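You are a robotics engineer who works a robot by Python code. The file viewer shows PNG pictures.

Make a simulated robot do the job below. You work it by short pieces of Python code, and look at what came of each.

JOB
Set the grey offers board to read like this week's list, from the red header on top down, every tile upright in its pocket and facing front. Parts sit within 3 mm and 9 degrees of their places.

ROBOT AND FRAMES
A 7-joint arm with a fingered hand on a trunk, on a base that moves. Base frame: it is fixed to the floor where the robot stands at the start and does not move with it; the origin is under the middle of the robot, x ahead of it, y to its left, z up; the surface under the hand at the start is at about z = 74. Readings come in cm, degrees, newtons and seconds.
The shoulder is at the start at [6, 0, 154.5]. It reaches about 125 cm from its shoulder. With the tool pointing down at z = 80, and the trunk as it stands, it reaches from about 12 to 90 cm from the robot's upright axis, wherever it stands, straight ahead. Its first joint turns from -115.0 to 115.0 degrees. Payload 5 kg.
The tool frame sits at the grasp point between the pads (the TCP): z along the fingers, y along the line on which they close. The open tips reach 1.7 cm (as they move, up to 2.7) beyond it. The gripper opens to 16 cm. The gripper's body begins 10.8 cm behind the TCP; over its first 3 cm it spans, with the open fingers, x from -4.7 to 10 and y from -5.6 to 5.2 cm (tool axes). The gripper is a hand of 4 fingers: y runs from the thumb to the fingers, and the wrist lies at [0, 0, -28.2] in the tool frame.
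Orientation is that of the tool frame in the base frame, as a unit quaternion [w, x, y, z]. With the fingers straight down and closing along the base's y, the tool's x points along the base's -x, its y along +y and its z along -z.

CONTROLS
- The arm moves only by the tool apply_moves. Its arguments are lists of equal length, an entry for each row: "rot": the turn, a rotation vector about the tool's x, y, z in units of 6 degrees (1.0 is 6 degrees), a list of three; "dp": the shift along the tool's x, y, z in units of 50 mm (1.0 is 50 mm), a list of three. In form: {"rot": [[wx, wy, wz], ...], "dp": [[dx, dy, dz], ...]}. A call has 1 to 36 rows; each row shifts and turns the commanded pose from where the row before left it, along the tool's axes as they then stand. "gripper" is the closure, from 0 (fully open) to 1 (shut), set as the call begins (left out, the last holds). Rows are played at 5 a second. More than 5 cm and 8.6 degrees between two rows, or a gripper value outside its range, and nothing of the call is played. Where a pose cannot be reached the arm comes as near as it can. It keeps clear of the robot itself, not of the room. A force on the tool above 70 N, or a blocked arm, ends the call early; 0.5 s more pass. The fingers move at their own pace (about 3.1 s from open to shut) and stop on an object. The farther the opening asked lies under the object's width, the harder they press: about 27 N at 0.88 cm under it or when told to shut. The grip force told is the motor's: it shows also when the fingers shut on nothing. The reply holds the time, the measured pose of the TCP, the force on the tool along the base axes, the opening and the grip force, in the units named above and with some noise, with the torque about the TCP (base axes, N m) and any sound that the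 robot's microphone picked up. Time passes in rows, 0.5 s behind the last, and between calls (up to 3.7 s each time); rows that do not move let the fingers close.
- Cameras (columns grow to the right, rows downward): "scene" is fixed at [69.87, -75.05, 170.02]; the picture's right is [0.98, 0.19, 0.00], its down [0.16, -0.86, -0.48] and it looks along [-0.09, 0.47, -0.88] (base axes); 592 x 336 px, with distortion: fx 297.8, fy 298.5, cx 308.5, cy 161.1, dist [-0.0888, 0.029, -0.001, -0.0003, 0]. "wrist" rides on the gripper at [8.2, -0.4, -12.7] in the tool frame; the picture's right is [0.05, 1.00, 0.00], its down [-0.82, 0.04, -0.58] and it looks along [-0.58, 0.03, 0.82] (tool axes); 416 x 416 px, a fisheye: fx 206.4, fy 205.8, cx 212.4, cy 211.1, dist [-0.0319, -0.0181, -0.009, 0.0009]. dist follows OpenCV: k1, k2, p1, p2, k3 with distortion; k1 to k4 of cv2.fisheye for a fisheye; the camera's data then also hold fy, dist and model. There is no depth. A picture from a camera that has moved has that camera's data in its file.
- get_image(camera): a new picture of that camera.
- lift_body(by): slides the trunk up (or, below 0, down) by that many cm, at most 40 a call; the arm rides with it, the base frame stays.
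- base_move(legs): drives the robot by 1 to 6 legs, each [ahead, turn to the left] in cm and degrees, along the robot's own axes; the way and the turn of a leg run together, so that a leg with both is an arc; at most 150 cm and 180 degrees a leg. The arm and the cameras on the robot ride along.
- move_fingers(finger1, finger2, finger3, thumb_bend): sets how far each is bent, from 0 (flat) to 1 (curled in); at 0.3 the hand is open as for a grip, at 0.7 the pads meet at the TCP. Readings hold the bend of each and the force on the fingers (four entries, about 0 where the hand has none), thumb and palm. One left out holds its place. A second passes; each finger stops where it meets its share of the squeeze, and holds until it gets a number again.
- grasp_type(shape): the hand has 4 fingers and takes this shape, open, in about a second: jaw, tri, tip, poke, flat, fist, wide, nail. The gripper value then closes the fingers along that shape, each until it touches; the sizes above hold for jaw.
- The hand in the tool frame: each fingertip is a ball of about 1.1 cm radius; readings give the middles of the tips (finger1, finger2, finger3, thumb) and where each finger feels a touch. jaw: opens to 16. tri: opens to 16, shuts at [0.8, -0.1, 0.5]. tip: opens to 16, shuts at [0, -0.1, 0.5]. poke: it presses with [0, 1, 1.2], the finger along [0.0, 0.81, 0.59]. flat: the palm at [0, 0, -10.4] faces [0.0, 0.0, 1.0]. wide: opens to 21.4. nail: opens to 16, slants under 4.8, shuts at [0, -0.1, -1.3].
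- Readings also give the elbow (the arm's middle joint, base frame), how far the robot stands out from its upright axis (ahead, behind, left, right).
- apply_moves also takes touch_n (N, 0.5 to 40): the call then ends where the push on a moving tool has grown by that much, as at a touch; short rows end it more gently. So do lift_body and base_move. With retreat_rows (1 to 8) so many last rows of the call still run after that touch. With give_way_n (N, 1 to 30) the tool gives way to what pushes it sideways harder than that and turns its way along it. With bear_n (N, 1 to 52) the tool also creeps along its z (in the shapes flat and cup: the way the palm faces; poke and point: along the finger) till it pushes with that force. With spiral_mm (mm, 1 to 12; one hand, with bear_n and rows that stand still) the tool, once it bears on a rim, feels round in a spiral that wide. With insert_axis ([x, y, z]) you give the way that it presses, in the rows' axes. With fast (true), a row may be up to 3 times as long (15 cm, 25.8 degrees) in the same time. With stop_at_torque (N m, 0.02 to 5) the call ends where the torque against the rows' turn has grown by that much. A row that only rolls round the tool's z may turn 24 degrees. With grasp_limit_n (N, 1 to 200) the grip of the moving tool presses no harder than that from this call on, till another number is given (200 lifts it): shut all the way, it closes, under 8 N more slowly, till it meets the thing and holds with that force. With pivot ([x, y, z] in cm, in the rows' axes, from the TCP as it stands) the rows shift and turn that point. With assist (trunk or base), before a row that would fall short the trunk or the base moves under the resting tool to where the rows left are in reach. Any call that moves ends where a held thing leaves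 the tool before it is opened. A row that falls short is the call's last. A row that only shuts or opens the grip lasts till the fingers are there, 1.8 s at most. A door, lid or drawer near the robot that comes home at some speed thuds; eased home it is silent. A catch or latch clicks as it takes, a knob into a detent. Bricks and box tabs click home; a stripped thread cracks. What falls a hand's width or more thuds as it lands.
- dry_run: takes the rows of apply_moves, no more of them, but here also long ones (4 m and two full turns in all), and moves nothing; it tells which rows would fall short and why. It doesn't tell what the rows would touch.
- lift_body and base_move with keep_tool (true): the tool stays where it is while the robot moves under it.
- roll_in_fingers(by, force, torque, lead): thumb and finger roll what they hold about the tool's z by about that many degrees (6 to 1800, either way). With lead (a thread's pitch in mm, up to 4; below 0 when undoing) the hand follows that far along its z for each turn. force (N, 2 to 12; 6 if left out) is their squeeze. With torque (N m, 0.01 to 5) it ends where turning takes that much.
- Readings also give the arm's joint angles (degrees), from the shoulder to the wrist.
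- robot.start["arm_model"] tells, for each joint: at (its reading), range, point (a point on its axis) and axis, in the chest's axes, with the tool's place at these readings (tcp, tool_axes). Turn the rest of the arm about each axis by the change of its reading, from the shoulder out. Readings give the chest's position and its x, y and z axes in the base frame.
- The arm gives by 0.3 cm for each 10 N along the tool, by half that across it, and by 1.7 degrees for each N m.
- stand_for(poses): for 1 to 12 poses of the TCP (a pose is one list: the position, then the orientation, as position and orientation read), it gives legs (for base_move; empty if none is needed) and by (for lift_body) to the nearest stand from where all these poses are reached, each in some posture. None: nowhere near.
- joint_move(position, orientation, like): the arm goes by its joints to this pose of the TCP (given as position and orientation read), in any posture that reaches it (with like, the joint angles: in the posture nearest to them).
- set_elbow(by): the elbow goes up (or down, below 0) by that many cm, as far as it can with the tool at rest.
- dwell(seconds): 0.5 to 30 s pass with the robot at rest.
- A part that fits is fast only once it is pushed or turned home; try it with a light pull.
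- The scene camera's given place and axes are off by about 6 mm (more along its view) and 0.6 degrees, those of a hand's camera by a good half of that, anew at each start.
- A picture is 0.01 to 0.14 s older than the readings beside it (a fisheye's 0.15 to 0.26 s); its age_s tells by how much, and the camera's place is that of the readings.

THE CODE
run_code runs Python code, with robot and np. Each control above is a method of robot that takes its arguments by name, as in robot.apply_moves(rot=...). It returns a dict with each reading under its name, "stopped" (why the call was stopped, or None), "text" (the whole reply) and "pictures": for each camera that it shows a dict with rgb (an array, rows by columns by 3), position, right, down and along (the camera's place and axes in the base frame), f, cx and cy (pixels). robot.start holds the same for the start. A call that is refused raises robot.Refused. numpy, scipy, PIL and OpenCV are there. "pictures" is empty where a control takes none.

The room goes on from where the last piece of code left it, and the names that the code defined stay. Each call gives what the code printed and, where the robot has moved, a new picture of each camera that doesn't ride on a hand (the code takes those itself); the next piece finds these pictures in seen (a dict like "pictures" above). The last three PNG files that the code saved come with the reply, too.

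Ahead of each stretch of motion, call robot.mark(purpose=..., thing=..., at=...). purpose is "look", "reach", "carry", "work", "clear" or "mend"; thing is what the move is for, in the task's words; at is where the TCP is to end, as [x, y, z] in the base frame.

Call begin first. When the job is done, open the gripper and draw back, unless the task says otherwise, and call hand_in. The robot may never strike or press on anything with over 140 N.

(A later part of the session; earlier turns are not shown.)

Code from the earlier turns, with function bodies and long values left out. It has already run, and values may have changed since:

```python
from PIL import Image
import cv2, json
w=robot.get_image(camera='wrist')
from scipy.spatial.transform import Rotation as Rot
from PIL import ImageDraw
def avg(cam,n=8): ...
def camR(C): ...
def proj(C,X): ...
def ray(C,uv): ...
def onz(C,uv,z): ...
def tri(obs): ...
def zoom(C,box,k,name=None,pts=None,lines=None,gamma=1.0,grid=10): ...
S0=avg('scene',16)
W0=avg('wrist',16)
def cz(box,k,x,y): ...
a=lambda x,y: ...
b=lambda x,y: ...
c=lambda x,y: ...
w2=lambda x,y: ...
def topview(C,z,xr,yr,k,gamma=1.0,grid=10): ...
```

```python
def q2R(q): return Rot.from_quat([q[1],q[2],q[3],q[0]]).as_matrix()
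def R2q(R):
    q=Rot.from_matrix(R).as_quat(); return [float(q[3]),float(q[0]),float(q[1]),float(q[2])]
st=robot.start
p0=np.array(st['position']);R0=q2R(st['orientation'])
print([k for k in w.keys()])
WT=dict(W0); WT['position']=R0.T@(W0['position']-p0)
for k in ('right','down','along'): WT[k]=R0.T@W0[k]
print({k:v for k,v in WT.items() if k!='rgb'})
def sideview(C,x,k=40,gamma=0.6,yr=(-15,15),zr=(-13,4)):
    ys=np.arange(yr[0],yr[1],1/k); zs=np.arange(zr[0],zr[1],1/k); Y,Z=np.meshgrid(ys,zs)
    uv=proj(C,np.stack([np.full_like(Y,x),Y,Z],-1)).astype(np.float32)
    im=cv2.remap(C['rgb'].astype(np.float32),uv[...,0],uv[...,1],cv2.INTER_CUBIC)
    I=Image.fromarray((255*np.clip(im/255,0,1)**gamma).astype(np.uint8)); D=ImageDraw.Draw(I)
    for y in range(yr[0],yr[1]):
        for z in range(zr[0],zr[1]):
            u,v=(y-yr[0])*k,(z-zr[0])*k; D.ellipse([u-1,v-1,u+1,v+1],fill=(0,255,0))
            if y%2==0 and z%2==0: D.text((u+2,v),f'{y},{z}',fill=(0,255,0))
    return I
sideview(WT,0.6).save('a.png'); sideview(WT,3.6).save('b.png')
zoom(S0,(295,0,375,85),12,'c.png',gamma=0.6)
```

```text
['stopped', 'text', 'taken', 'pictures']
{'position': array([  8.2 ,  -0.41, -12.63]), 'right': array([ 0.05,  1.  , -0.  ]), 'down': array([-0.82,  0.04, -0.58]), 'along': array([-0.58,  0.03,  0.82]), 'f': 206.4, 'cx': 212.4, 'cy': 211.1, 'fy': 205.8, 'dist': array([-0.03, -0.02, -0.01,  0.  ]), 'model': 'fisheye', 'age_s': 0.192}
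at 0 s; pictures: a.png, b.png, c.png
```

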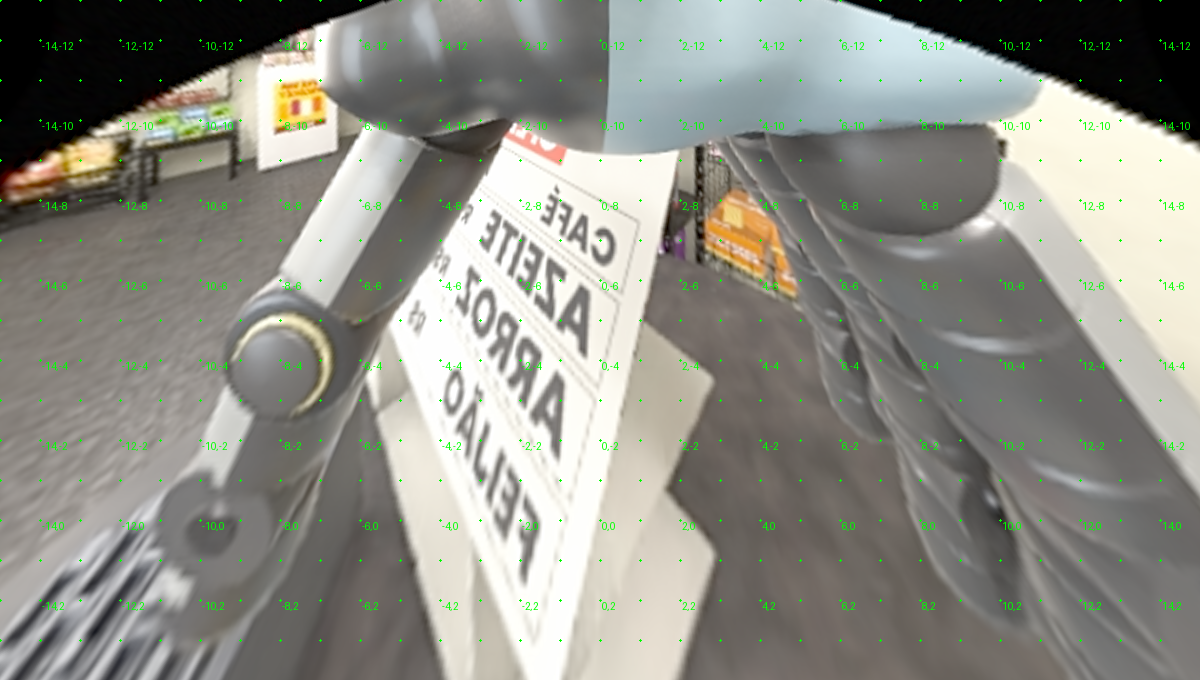

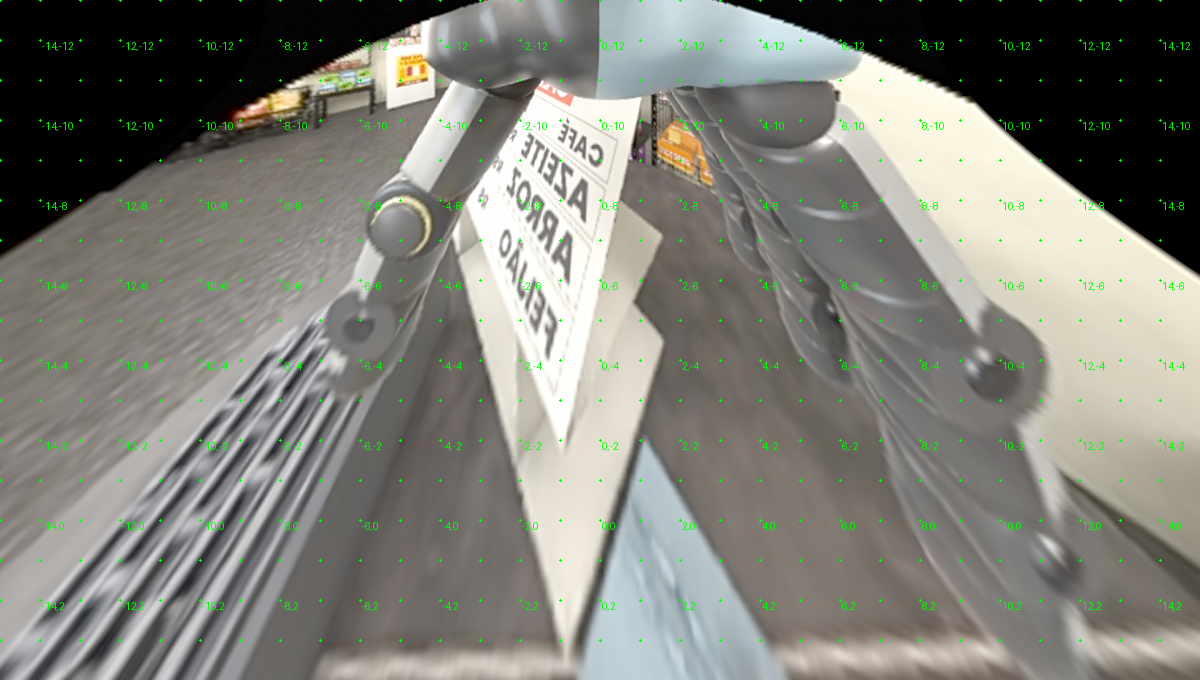

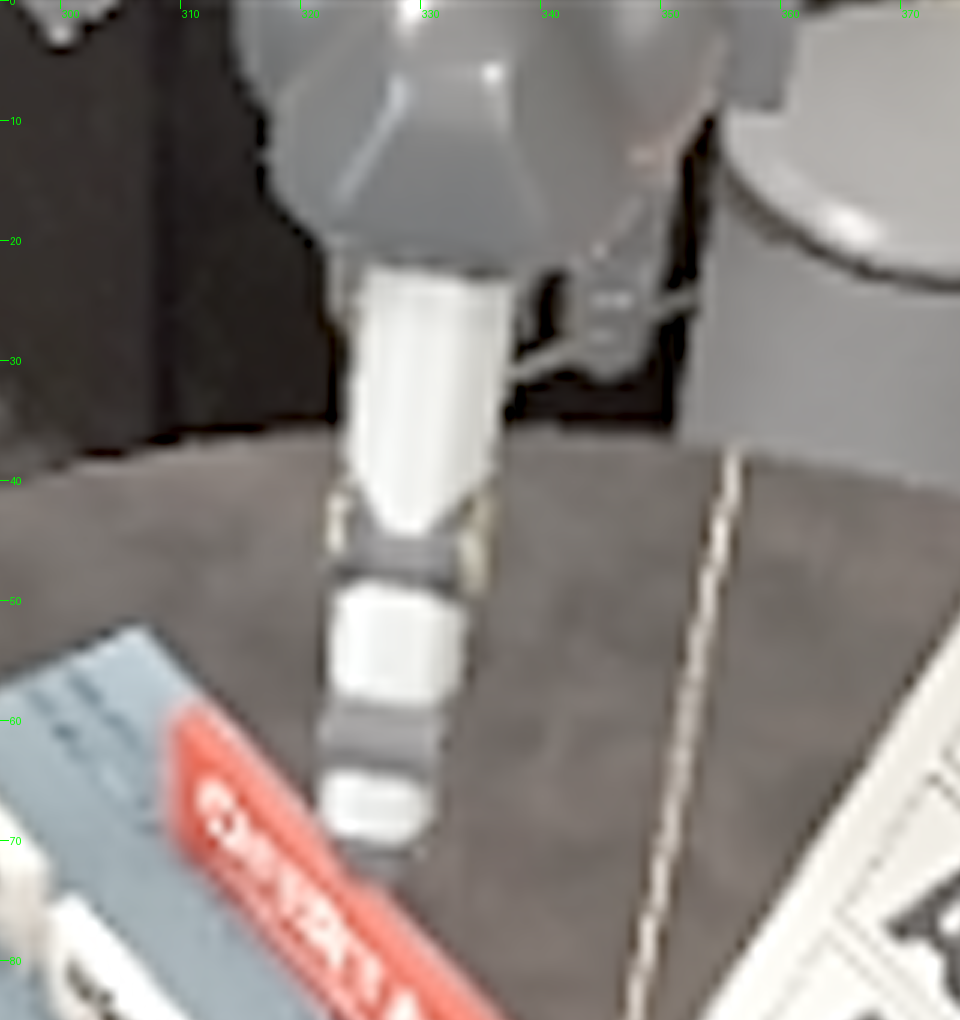

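```python
from scipy.spatial.transform import Slerp
from scipy.optimize import least_squares
def Rtool(psi,lean=0.0,roll=0.0):
    # psi: heading of tool y; lean>0: wrist leans to tool -x ; roll>0: wrist leans to tool +y
    c_,s_=np.cos(np.radians(psi)),np.sin(np.radians(psi))
    R=np.array([[-s_,c_,0],[c_,s_,0],[0,0,-1.]]).T
    return R@Rot.from_euler('x',roll,degrees=True).as_matrix()@Rot.from_euler('y',lean,degrees=True).as_matrix()
print(Rtool(90), Rtool(90,20)[:,2],Rtool(90,0,20)[:,2])
CMD={'p':p0.copy(),'R':R0.copy()}
def rows_from(poses,p=None,R=None):
    p=CMD['p'] if p is None else p; R=CMD['R'] if R is None else R
    rot=[];dp=[]
    for P,Q in poses:
        dp.append((R.T@(P-p)/5).tolist()); rot.append((np.degrees(Rot.from_matrix(R.T@Q).as_rotvec())/6).tolist()); p,R=P,Q
    return rot,dp
def path(keys,vmax=4.0,wmax=7.5,blend=3.0,acc=1.2,v0=0.0,v1=0.0):
    # keys: list of [x,y,z,psi,lean,roll]; corners rounded, speed ramps up and down; returns key vectors per row
    K=np.array(keys,float); wt=np.array([1,1,1]+[vmax/wmax]*3)
    def dist(A): 
        d=np.diff(A,axis=0)*wt; return np.maximum(np.linalg.norm(d[:,:3],axis=1),np.linalg.norm(d[:,3:],axis=1))
    L=dist(K); pts=[K[0]]
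    bl=np.broadcast_to(blend,(max(len(K)-2,1),))
    for i in range(1,len(K)-1):
        ra=min(bl[i-1],L[i-1]*(0.5 if i>1 else 0.9)); rb=min(bl[i-1],L[i]*(0.5 if i<len(K)-2 else 0.9))
        A=K[i]+(K[i-1]-K[i])*ra/L[i-1]; B=K[i]+(K[i+1]-K[i])*rb/L[i]
        for t in np.linspace(0,1,12): pts.append((1-t)**2*A+2*t*(1-t)*K[i]+t*t*B)
    pts.append(K[-1]); pts=np.array(pts); s=np.r_[0,np.cumsum(dist(pts)+1e-9)]
    n=1
    while True:
        i=np.arange(n); v=np.minimum(vmax,np.minimum(v0+acc*(i+.7),v1+acc*(n-1-i+.7)))
        if v.sum()>=s[-1]: break
        n+=1
    ss=np.cumsum(v)/v.sum()*s[-1]
    return np.stack([np.interp(ss,s,pts[:,j]) for j in range(6)],1)
def toposes(A): return [(np.array(k[:3]),Rtool(*k[3:])) for k in A]
KEY=np.r_[p0,90,0,0]
LOOK=np.array([31.5,-14.5,90,133,-28,0])
A=path([KEY,LOOK]); rot,dp=rows_from(toposes(A)); print(len(A))
r=robot.dry_run(rot=rot,dp=dp); print(r)
# arm model
AM=st['arm_model']
def fk(q):
    R=np.eye(3);t=np.zeros(3);pts=[]
    for i in range(7):
        P=np.array(AM['point'][i]);ax=np.array(AM['axis'][i]);ax=ax/np.linalg.norm(ax)
        pts.append(R@P+t)
        Ri=Rot.from_rotvec(ax*np.radians(q[i]-AM['at'][i])).as_matrix()
        t=R@(P-Ri@P)+t;R=R@Ri
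    return R@np.array(AM['tcp'])+t,R@np.array(AM['tool_axes']).T,np.array(pts)
def ik(p,R,q0,cz_=154.5):
    lo,hi=np.array(AM['range']).T
    def f(q):
        a_,b_,_=fk(q); return np.r_[a_+[0,0,cz_]-p,30*Rot.from_matrix(b_@R.T).as_rotvec(),0.002*(q-q0),0.004*q[2]]
    s=least_squares(f,np.clip(q0,lo+.1,hi-.1),bounds=(lo,hi)); return s.x,np.linalg.norm(s.fun[:6])
for cz_ in (154.5,142):
  for k in ([59.5,10,80,-134.4,0,0],[62,-3,80,-134.4,15,0],[21,3,80,-134.4,0,0],[21,3,80,-134.4,15,0],[50,-20,80,-134.4,0,0],[79,-49.5,80,-98,0,0],[79,-49.5,80,-98,15,0],[81,-35,88,-98,0,0],[81,-35,88,-98,15,0]):
    print(cz_,k,*ik(np.array(k[:3]),Rtool(*k[3:]),np.array([0,50,0,110,0,20,120.]),cz_))
```

```text
[[-1.  0.  0.]
 [ 0.  1.  0.]
 [ 0.  0. -1.]] [-0.34  0.   -0.94] [-0.   -0.34 -0.94]
13
{'stopped': None, 'text': 'every row is in reach\nfingertips at the last pose, as now bent (base frame): [[23.7, -9.4, 88.0], [25.6, -7.6, 89.4], [27.5, -5.8, 90.8], [37.9, -21.0, 89.6]]', 'every row is in reach': '', 'fingertips at the last pose, as now bent (base frame)': [[23.7, -9.4, 88.0], [25.6, -7.6, 89.4], [27.5, -5.8, 90.8], [37.9, -21.0, 89.6]], 'pictures': {}}
154.5 [59.5, 10, 80, -134.4, 0, 0] [-10.6   85.36  -0.01  94.63  12.5    0.02 132.5 ] 0.00038113173682375034
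154.5 [62, -3, 80, -134.4, 15, 0] [ -9.71  86.7   -7.37  98.2   19.38 -14.51 125.07] 0.0007028995919575436
154.5 [21, 3, 80, -134.4, 0, 0] [ -1.25 101.3    3.61 129.62   4.56 -51.02 132.07] 0.0012906963784891777
154.5 [21, 3, 80, -134.4, 15, 0] [-21.   105.18   5.46 129.38  21.05 -63.13 142.66] 0.0015265460368830523
154.5 [50, -20, 80, -134.4, 0, 0] [ 23.6   85.17  -0.8  102.38  -5.98  -7.58 116.66] 0.00048040776973452804
154.5 [79, -49.5, 80, -98, 0, 0] [ 34.1  113.17  -0.28  10.35   0.3   53.47  63.83] 2.5180898801586777
154.5 [79, -49.5, 80, -98, 15, 0] [ 38.6  104.12   6.94  33.5    2.78  29.67  54.69] 0.0032594059849083085
154.5 [81, -35, 88, -98, 0, 0] [26.15 91.85  2.66 48.03 -4.12 40.19 74.91] 0.0020378862005262987
154.5 [81, -35, 88, -98, 15, 0] [ 31.98  86.44   9.16  65.58 -11.94  14.58  76.7 ] 0.0015842965916755874
142 [59.5, 10, 80, -134.4, 0, 0] [-10.99  71.11  -0.43 107.04  12.33   1.9  132.92] 0.0003499557724813992
142 [62, -3, 80, -134.4, 15, 0] [-10.33  72.41  -8.27 110.94  18.26 -12.95 124.7 ] 0.0006892080686616631
142 [21, 3, 80, -134.4, 0, 0] [ -2.46  89.02   3.97 145.19   4.89 -54.3  134.07] 0.0015424670924053673
142 [21, 3, 80, -134.4, 15, 0] [-23.71  93.75   5.87 145.31  21.53 -66.6  147.49] 0.0018484274767451357
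142 [50, -20, 80, -134.4, 0, 0] [ 23.82  70.68  -0.61 114.92  -5.87  -5.63 116.22] 0.0004887156592964471
142 [79, -49.5, 80, -98, 0, 0] [34.64 95.06  1.72 33.21 -2.19 51.74 64.56] 0.003919833425556845
142 [79, -49.5, 80, -98, 15, 0] [41.03 86.6   9.5  56.04 -3.03 24.82 59.1 ] 0.0018427624141219036
142 [81, -35, 88, -98, 0, 0] [26.58 77.63  3.03 62.13 -4.58 40.35 75.56] 0.001361515593987893
142 [81, -35, 88, -98, 15, 0] [ 32.4   72.99   9.09  77.25 -10.56  16.29  77.01] 0.0013480072225316
at 0 s; pictures: scene
```

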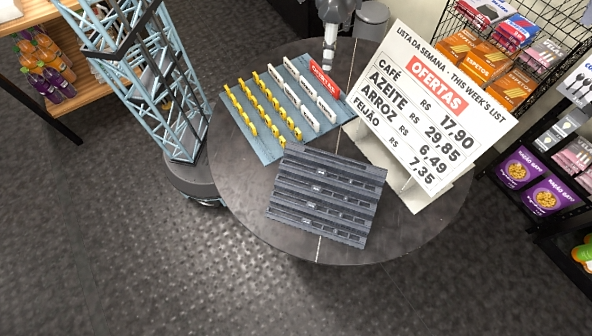

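```python
LOG=[]; PICS={'W0':dict(W0,tp=p0,tR=R0)}
def show(r):
    print('t',r.get('time'),'stop',r['stopped'],'p',r.get('position'),'F',r.get('contact_force'),'T',r.get('wrist_torque'),'w',r.get('gripper_width'),'gf',r.get('gripper_force'))
    print('   j',r.get('joint angles'),'ff',r.get('finger forces'),'chest',r.get('chest position'),'xyh',r.get('robot x, y, heading'))
    print('   tips',r.get('fingertips'),'bend',r.get('bend'))
    for l in r['text'].split('\n'):
        if l.split(':')[0] not in st and l.strip(): print('   !!',l)
def play(A,**kw):
    global KEY,LAST
    P=toposes(A); rot,dp=rows_from(P)
    r=robot.apply_moves(rot=rot,dp=dp,**kw); LAST=r; LOG.append(r)
    if r['stopped'] is None:
        CMD['p'],CMD['R']=P[-1]; KEY=np.array(A[-1],float)
    else:
        CMD['p']=np.array(r['position']); CMD['R']=q2R(r['orientation']); KEY=np.r_[CMD['p'],A[-1][3:]]
    show(r)
    print('   err',np.array(r['position'])-CMD['p'],np.degrees(Rot.from_matrix(q2R(r['orientation'])@CMD['R'].T).as_rotvec()))
    return r
def snap(name,n=8):
    P=avg('wrist',n); P['tp']=np.array(LAST['position']); P['tR']=q2R(LAST['orientation']); PICS[name]=P; return P
robot.mark(purpose='look',thing='faces of the tiles in the rack',at=LOOK[:3].tolist())
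r=play(path([KEY,LOOK]),gripper=0.79)
W1=snap('W1',16)
zoom(W1,(0,0,416,416),3,'a.png',grid=20)
```

```text
t 3.1 stop None p [31.26, -14.42, 90.05] F [-0.3, -0.7, -0.1] T [0.01, -0.02, 0.0] w 3.16 gf 0.0
   j [19.8, 91.5, -23.2, 129.9, -50.8, -70.2, -118.4] ff [0.0, 0.1, 0.0, 0.1, 0.0, 0.0] chest [-0.01, 0.05, 154.49] xyh [0.18, -0.5, -0.1]
   tips [[2.95, 2.61, 0.6], [0.05, 2.62, 0.6], [-2.93, 2.62, 0.62], [-0.07, -2.82, 0.39]] bend [0.62, 0.62, 0.62, 0.62]
   !! joints allow a turn about the tool's z of: [340.0, -80.0]
   err [-0.24  0.08  0.05] [ 0.13 -0.17 -0.08]
at 3 s; pictures: scene, a.png
```

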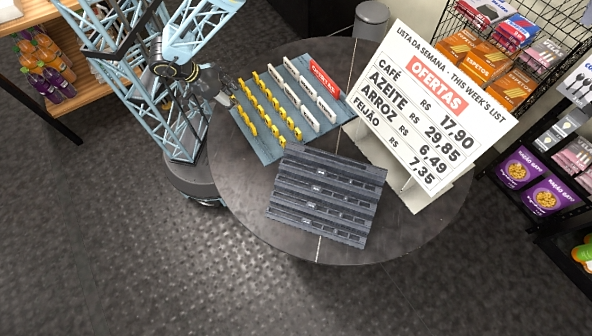

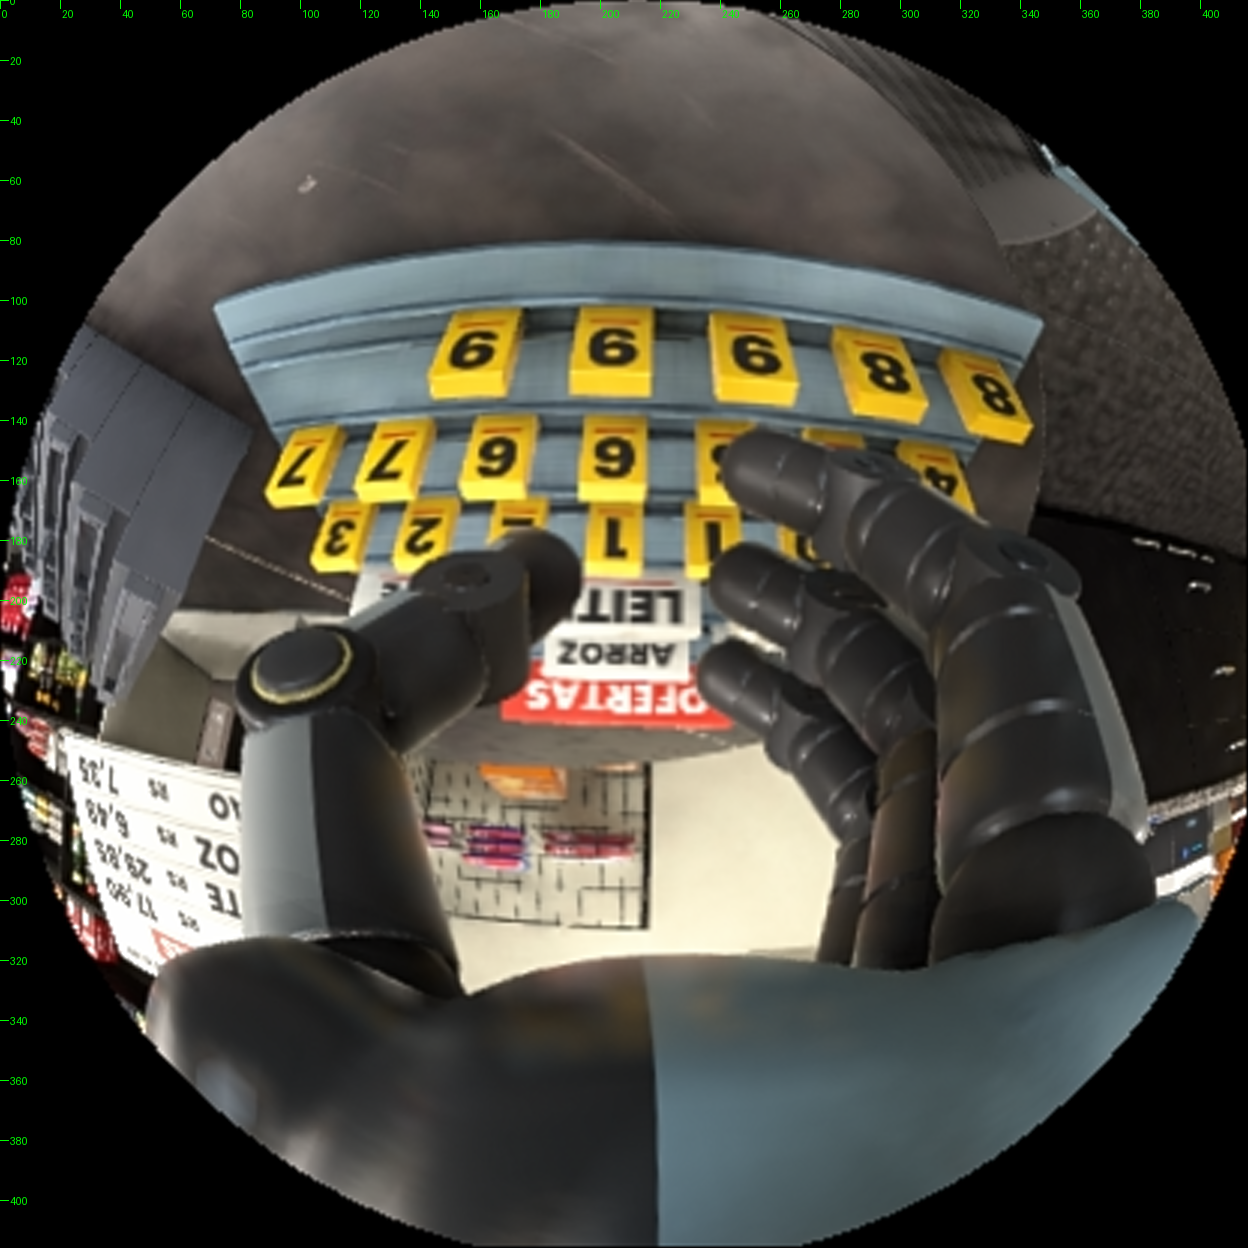

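```python
zoom(W1,(60,70,360,260),4.5,None,grid=0).rotate(180).save('a.png')
def intool(P):
    T=dict(P); T['position']=P['tR'].T@(P['position']-P['tp'])
    for k in ('right','down','along'): T[k]=P['tR'].T@P[k]
    return T
T1=intool(W1); print(T1['position'])
sideview(T1,1.3,yr=(-12,12)).save('b.png'); sideview(T1,4.2,yr=(-12,12)).save('c.png')
```

```text
[  7.99  -0.55 -12.63]
at 3 s; pictures: a.png, b.png, c.png
```

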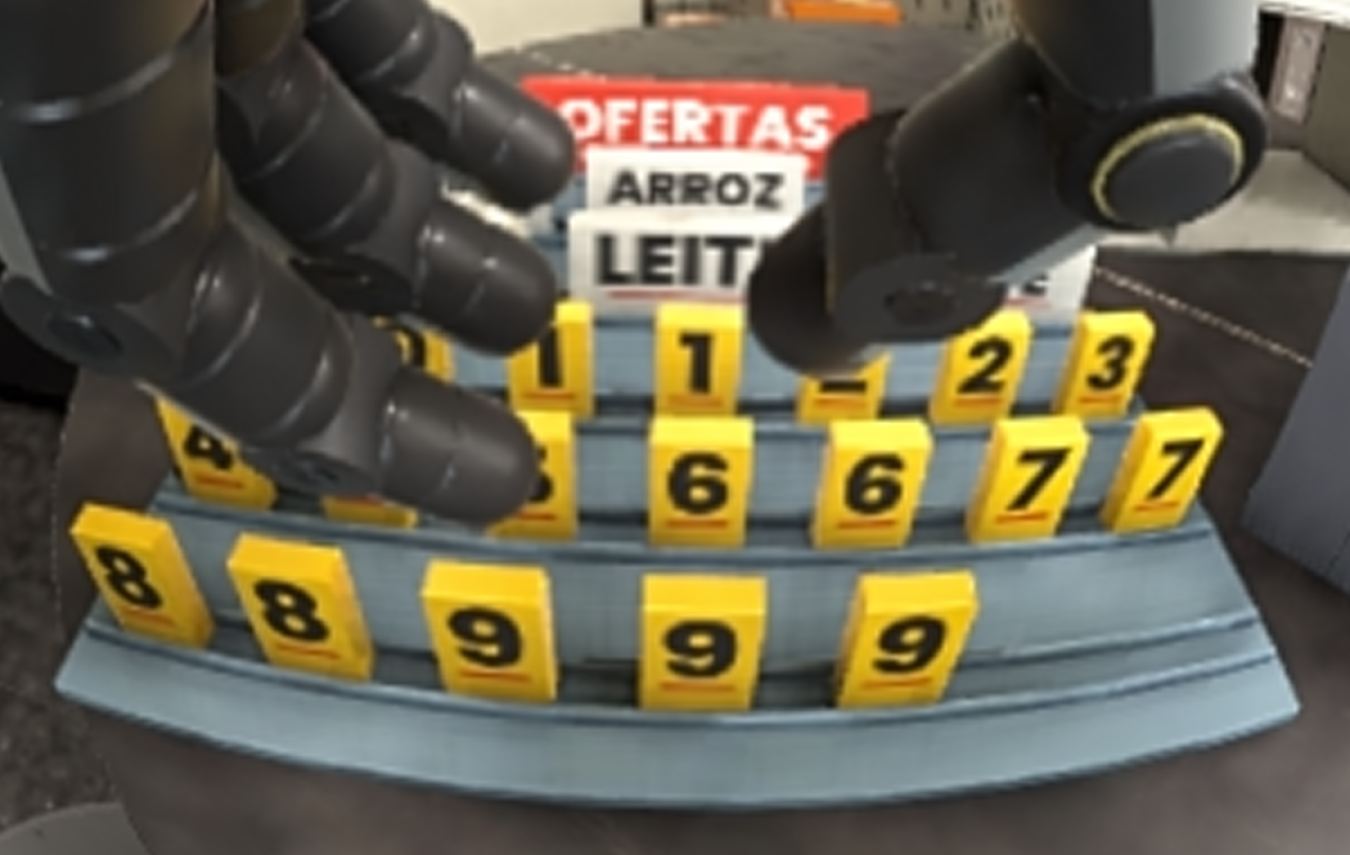

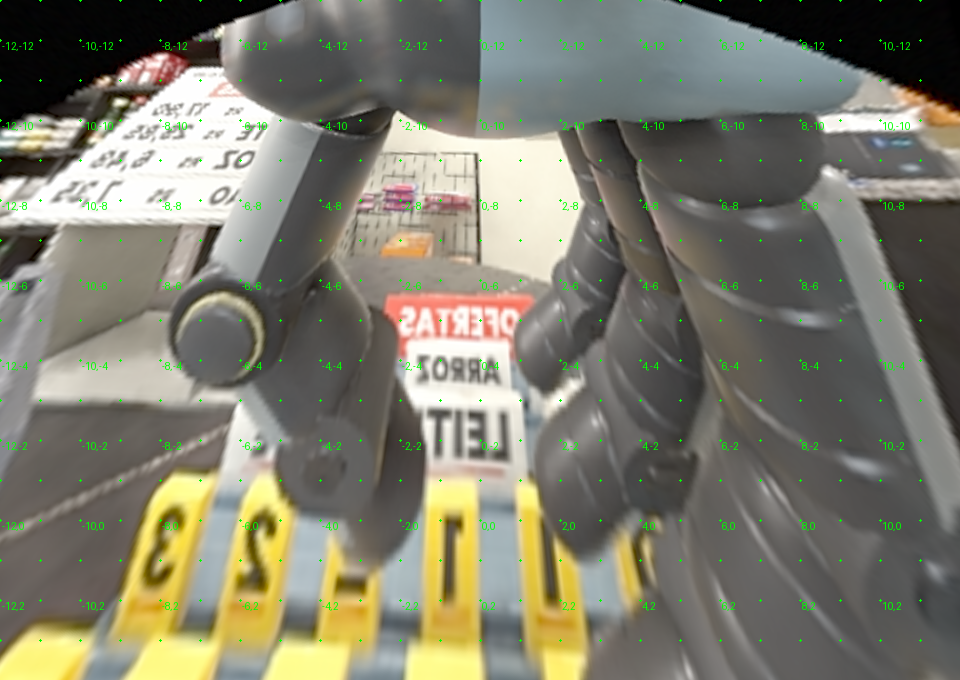

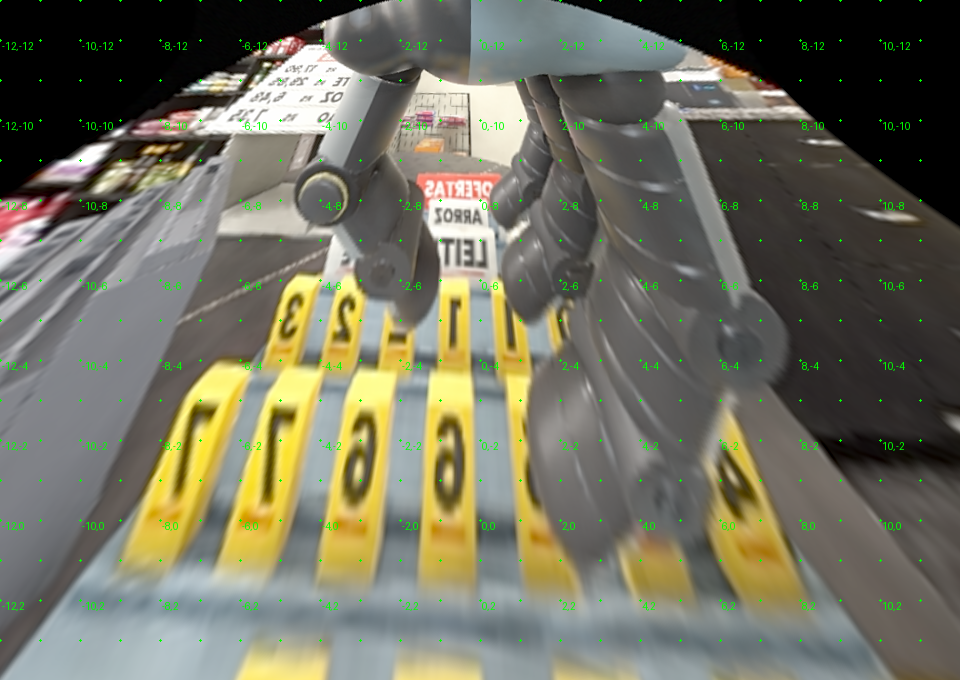

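```python
# tool pose that belongs to a picture: from the camera's given place
CT=dict(WT); CT.pop('rgb'); RCT=camR(CT); PCT=np.array(CT['position'])
def fixpose(P):
    Rc=camR(P); P['tR']=Rc.T@RCT; P['tp']=P['position']-P['tR']@PCT; return P
fixpose(W1); print(W1['tp'],np.degrees(Rot.from_matrix(W1['tR']@CMD['R'].T).as_rotvec()))
def snap(name,n=8):
    P=fixpose(avg('wrist',n)); PICS[name]=P; return P
robot.mark(purpose='reach',thing='red header tile',at=[59.5,10.3,80.5])
r=play(path([KEY,[41,-5,95.5,120,-26,0]]))
W2=snap('W2',16)
zoom(W2,(0,0,416,416),3,None,grid=0).rotate(180).save('a.png')
```

```text
[ 31.5  -14.42  90.11] [-0.09 -0.19 -0.06]
t 4.9 stop None p [41.05, -4.95, 95.56] F [0.0, -1.0, -0.9] T [-0.02, 0.01, -0.02] w 3.21 gf 0.0
   j [9.7, 78.6, -10.4, 137.6, -30.9, -61.4, -108.8] ff [0.0, 0.0, 0.0, 0.0, 0.1, 0.1] chest [0.04, -0.02, 154.34] xyh [0.18, -0.5, -0.1]
   tips [[3.05, 2.67, 0.64], [0.02, 2.61, 0.66], [-2.99, 2.61, 0.71], [0.03, -2.91, 0.43]] bend [0.62, 0.62, 0.62, 0.62]
   !! joints allow a turn about the tool's z of: [260.0, -110.0]
   err [0.05 0.05 0.06] [ 0.35  0.01 -0.06]
at 5 s; pictures: scene, a.png
```

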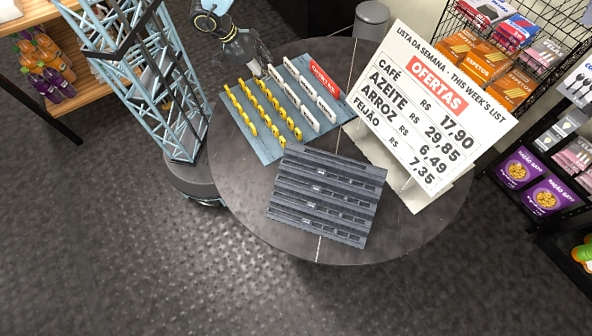

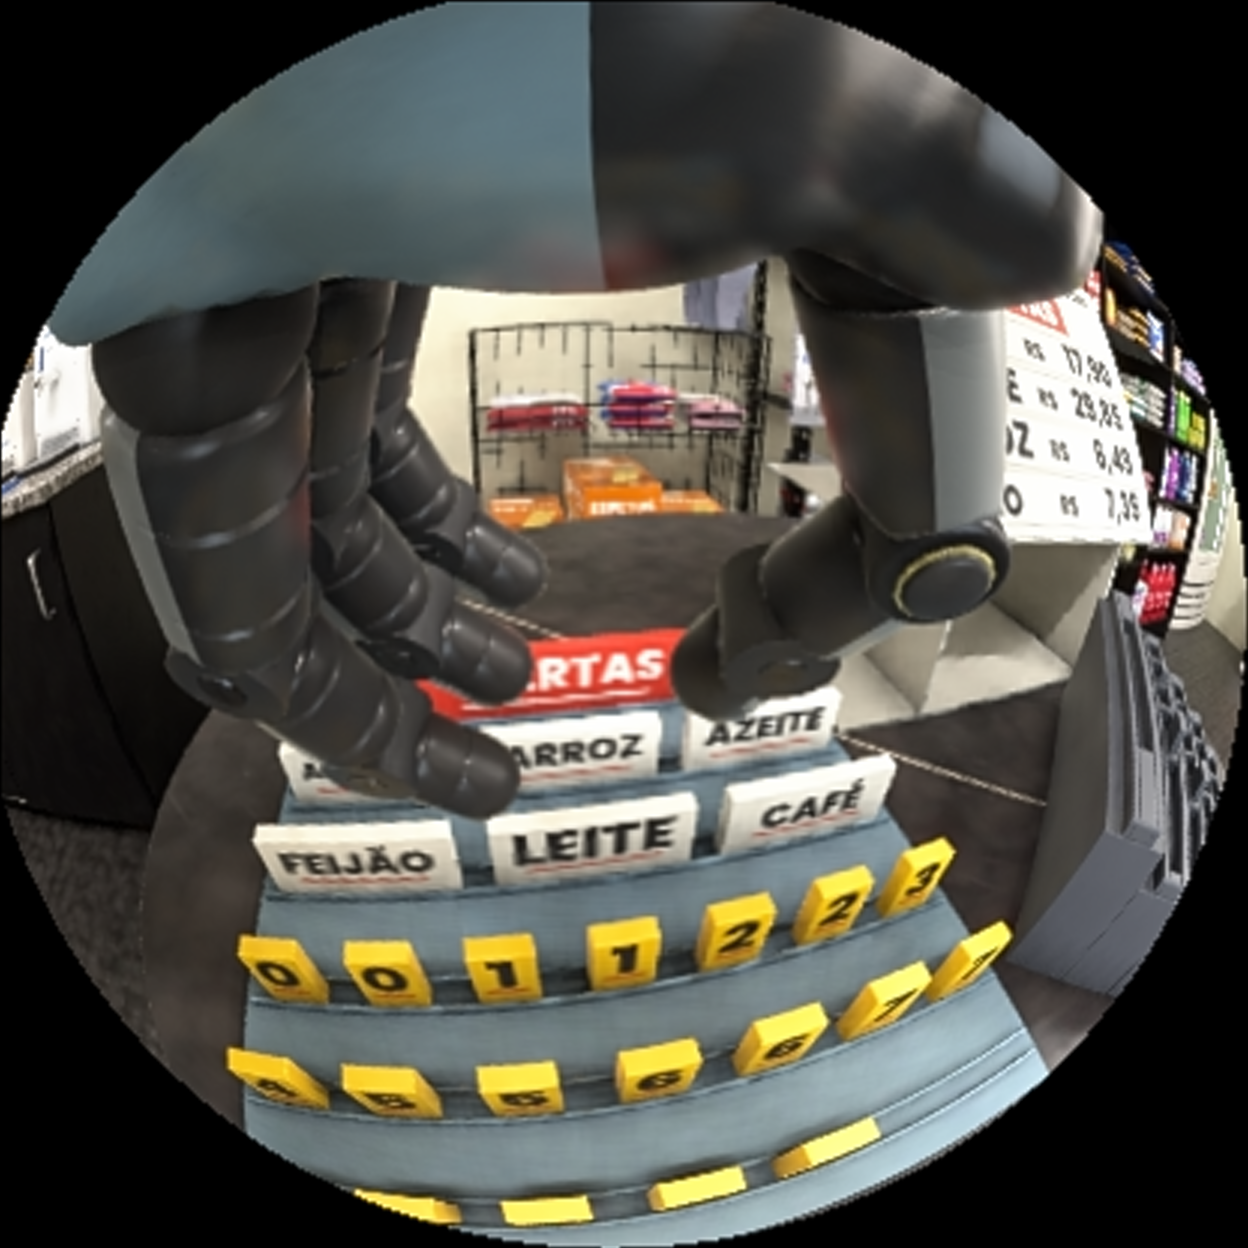

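```python
f1=lambda x,y:np.array([360-x/4.5,260-y/4.5]); f2=lambda x,y:np.array([416-x/3,416-y/3])
for n,p,q in [('1b topfrontL',f1(658,318),f2(587,935)),('1b topfrontR',f1(741,318),f2(661,927)),('1b botL',f1(658,417),f2(590,990)),('1b botR',f1(741,417),f2(656,982)),
  ('6a topfL',f1(650,437),f2(617,1066)),('6a topfR',f1(752,437),f2(702,1054)),('6a topbL',f1(652,418),f2(618,1050)),('6a botL',f1(652,545),f2(619,1104)),('6a botR',f1(745,545),f2(690,1094)),
  ('LEITE tl',f1(570,218),f2(488,825)),('LEITE bl',f1(577,312),f2(496,885))]:
    print(n,*tri([(W1,p),(W2,q)]))
print(onz(W1,f1(55,686),75.3),onz(W1,f1(1300,708),75.3))
zoom(W1,(130,85,290,205),8,None,grid=0).rotate(180).save('a.png')
zoom(W2,(60,0,350,215),4.5,None,grid=0).rotate(180).save('b.png')
```

```text
1b topfrontL [42.42 -3.23 78.85] [0.02, 0.02]
1b topfrontR [44.21 -5.86 79.36] [0.74, 0.9]
1b botL [41.67 -3.97 74.97] [0.62, 0.71]
1b botR [43.6  -6.51 75.4 ] [0.46, 0.53]
6a topfL [37.44 -8.   78.89] [0.18, 0.21]
6a topfR [ 39.35 -10.57  79.39] [0.56, 0.65]
6a topbL [37.98 -7.62 79.14] [0.32, 0.38]
6a botL [36.94 -8.62 74.79] [0.57, 0.63]
6a botR [ 38.81 -11.05  75.29] [0.25, 0.28]
LEITE tl [44.86  4.73 79.2 ] [0.4, 0.49]
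LEITE bl [44.46  4.24 74.69] [0.64, 0.76]
[17.41 -2.88 75.3 ] [ 44.3  -30.22  75.3 ]
at 5 s; pictures: a.png, b.png
```

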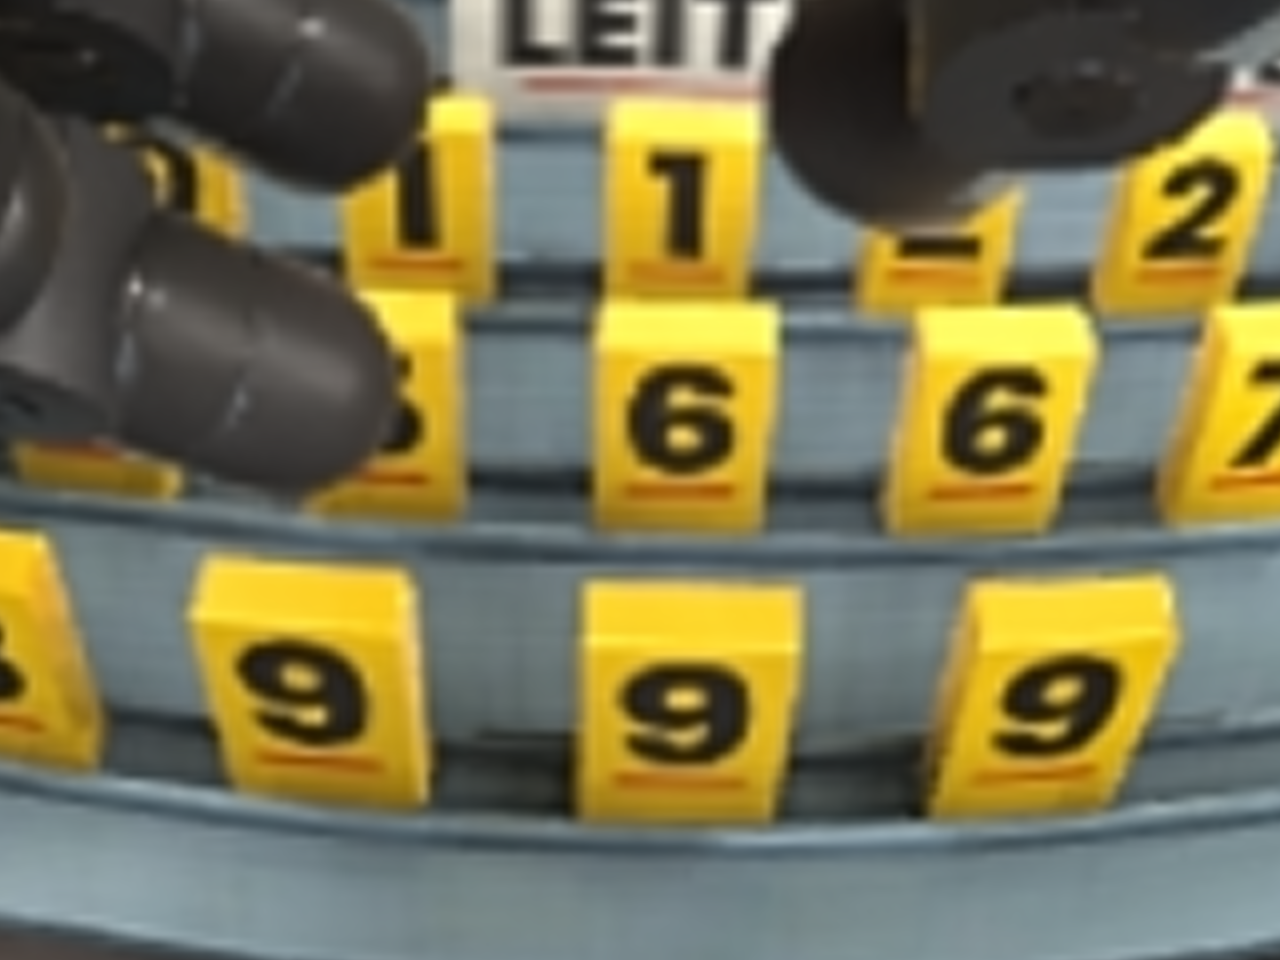

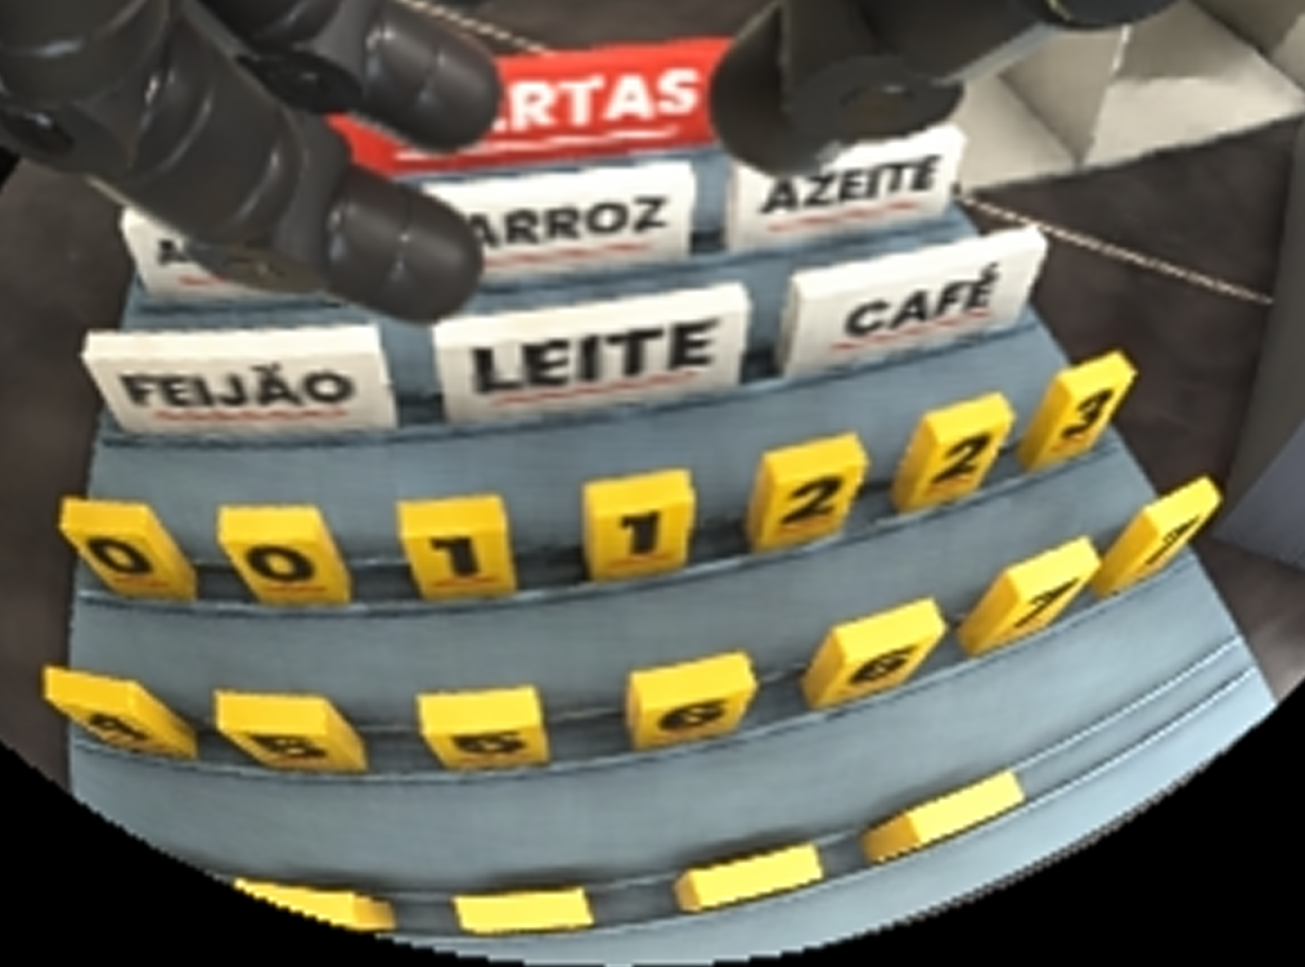

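```python
from scipy.ndimage import map_coordinates, gaussian_filter
PICS['S0']=S0
def corr(P,par,name=None):
    k='s' if P['model']!='fisheye' else 'w'
    t=np.array([par[k+c_] for c_ in ('tx','ty','tz')]); rv=np.array([par[k+c_] for c_ in ('rx','ry','rz')])
    if name is not None and name+'.tx' in par:
        t=t+np.array([par[name+'.'+c_] for c_ in ('tx','ty','tz')]); rv=rv+np.array([par[name+'.'+c_] for c_ in ('rx','ry','rz')])
    R=camR(P); C=dict(P); C['position']=P['position']+R.T@t
    R2=Rot.from_rotvec(np.radians(rv)).as_matrix()@R; C['right'],C['down'],C['along']=R2
    return C
def frame(par,k):
    a_=np.radians(par[k+'a']); return np.array([par[k+'x'],par[k+'y'],0]),np.array([[np.cos(a_),-np.sin(a_),0],[np.sin(a_),np.cos(a_),0],[0,0,1]])
RACKROWS=[['8a','8b','9a','9b','9c'],['4','5a','5b','6a','6b','7a','7b'],['0a','0b','1a','1b','2a','2b','3'],['FEIJAO','LEITE','CAFE'],['ACUCAR','ARROZ','AZEITE'],['HDR']]
par={k+c_:0. for k in 'sw' for c_ in ('tx','ty','tz','rx','ry','rz')}
par.update(rx=33.9,ry=-13.6,ra=-44.8,rp=6.8,dp=5.2,wp=11.8,t=1.1,wd=2.9,ww=10.3,wh=18.,zt=79.8,zth=79.8,zr=75.2,ru0=-19.1,ru1=19.1,rv0=-4.2,rv1=38.)
def tile_uv(par,n):
    for i,row in enumerate(RACKROWS):
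        if n in row:
            j=row.index(n); u=(j-3)*par['dp'] if i<3 else ((j-1)*par['wp'] if i<5 else 0)
            wdt=par['wd'] if i<3 else par['ww'] if i<5 else par['wh']
            return u+par.get(n+'.u',0),i*par['rp']+par.get(n+'.v',0),wdt,(par['zt'] if i<5 else par['zth'])
ALL=[n for row in RACKROWS for n in row]
def boxedges(lo,hi,zlow=None):
    x0,y0,z0=lo;x1,y1,z1=hi; c4=[(x0,y0),(x1,y0),(x1,y1),(x0,y1)]; E=[]
    for i in range(4): E.append([[*c4[i],z1],[*c4[(i+1)%4],z1]])
    if zlow is not None:
        for i in range(4): E.append([[*c4[i],z1],[*c4[i],zlow]])
    return E
def rackmodel(par,present=ALL):
    o,R=frame(par,'r'); E=[];B=[]
    for n in present:
        u,v,wd,zt=tile_uv(par,n); lo=(u-wd/2,v-par['t']/2,74.5); hi=(u+wd/2,v+par['t']/2,zt)
        B.append((o,R,np.array(lo),np.array(hi))); E+=boxedges(lo,hi,76.0)
    E+=boxedges((par['ru0'],par['rv0'],74),(par['ru1'],par['rv1'],par['zr']))
    return np.array(E)@R.T+o,B
def visible(C,X,B):
    ok=np.ones(len(X),bool)
    for o,R,lo,hi in B:
        a_=(C['position']-o)@R; d=(X-o)@R-a_
        with np.errstate(divide='ignore',invalid='ignore'):
            t0=(lo+.02-a_)/d;t1=(hi-.02-a_)/d
        tn=np.minimum(t0,t1).max(1);tf=np.maximum(t0,t1).min(1)
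        ok&=~((tn<tf)&(tn<1)&(tf>0))
    return ok
def overlay(C,E,B,box,k,name=None,gamma=0.8,rot=0):
    ts=np.linspace(0,1,25); X=(E[:,:1]*(1-ts[:,None])+E[:,1:]*ts[:,None]); v=visible(C,X.reshape(-1,3),B).reshape(len(E),-1)
    uv=proj(C,X); L=[[tuple(uv[i,j]),tuple(uv[i,j+1])] for i in range(len(E)) for j in range(24) if v[i,j] and v[i,j+1]]
    I=zoom(C,box,k,None,lines=L,gamma=gamma,grid=0 if rot else 20).rotate(rot)
    if name: I.save(name)
    return I
E,B=rackmodel(par)
overlay(W1,E,B,(60,70,360,260),4,'a.png',rot=180);overlay(W2,E,B,(60,0,350,215),4,'b.png',rot=180);overlay(W0,E,B,(110,-5,355,180),5,'c.png')
```

```text
at 5 s; pictures: a.png, b.png, c.png
```

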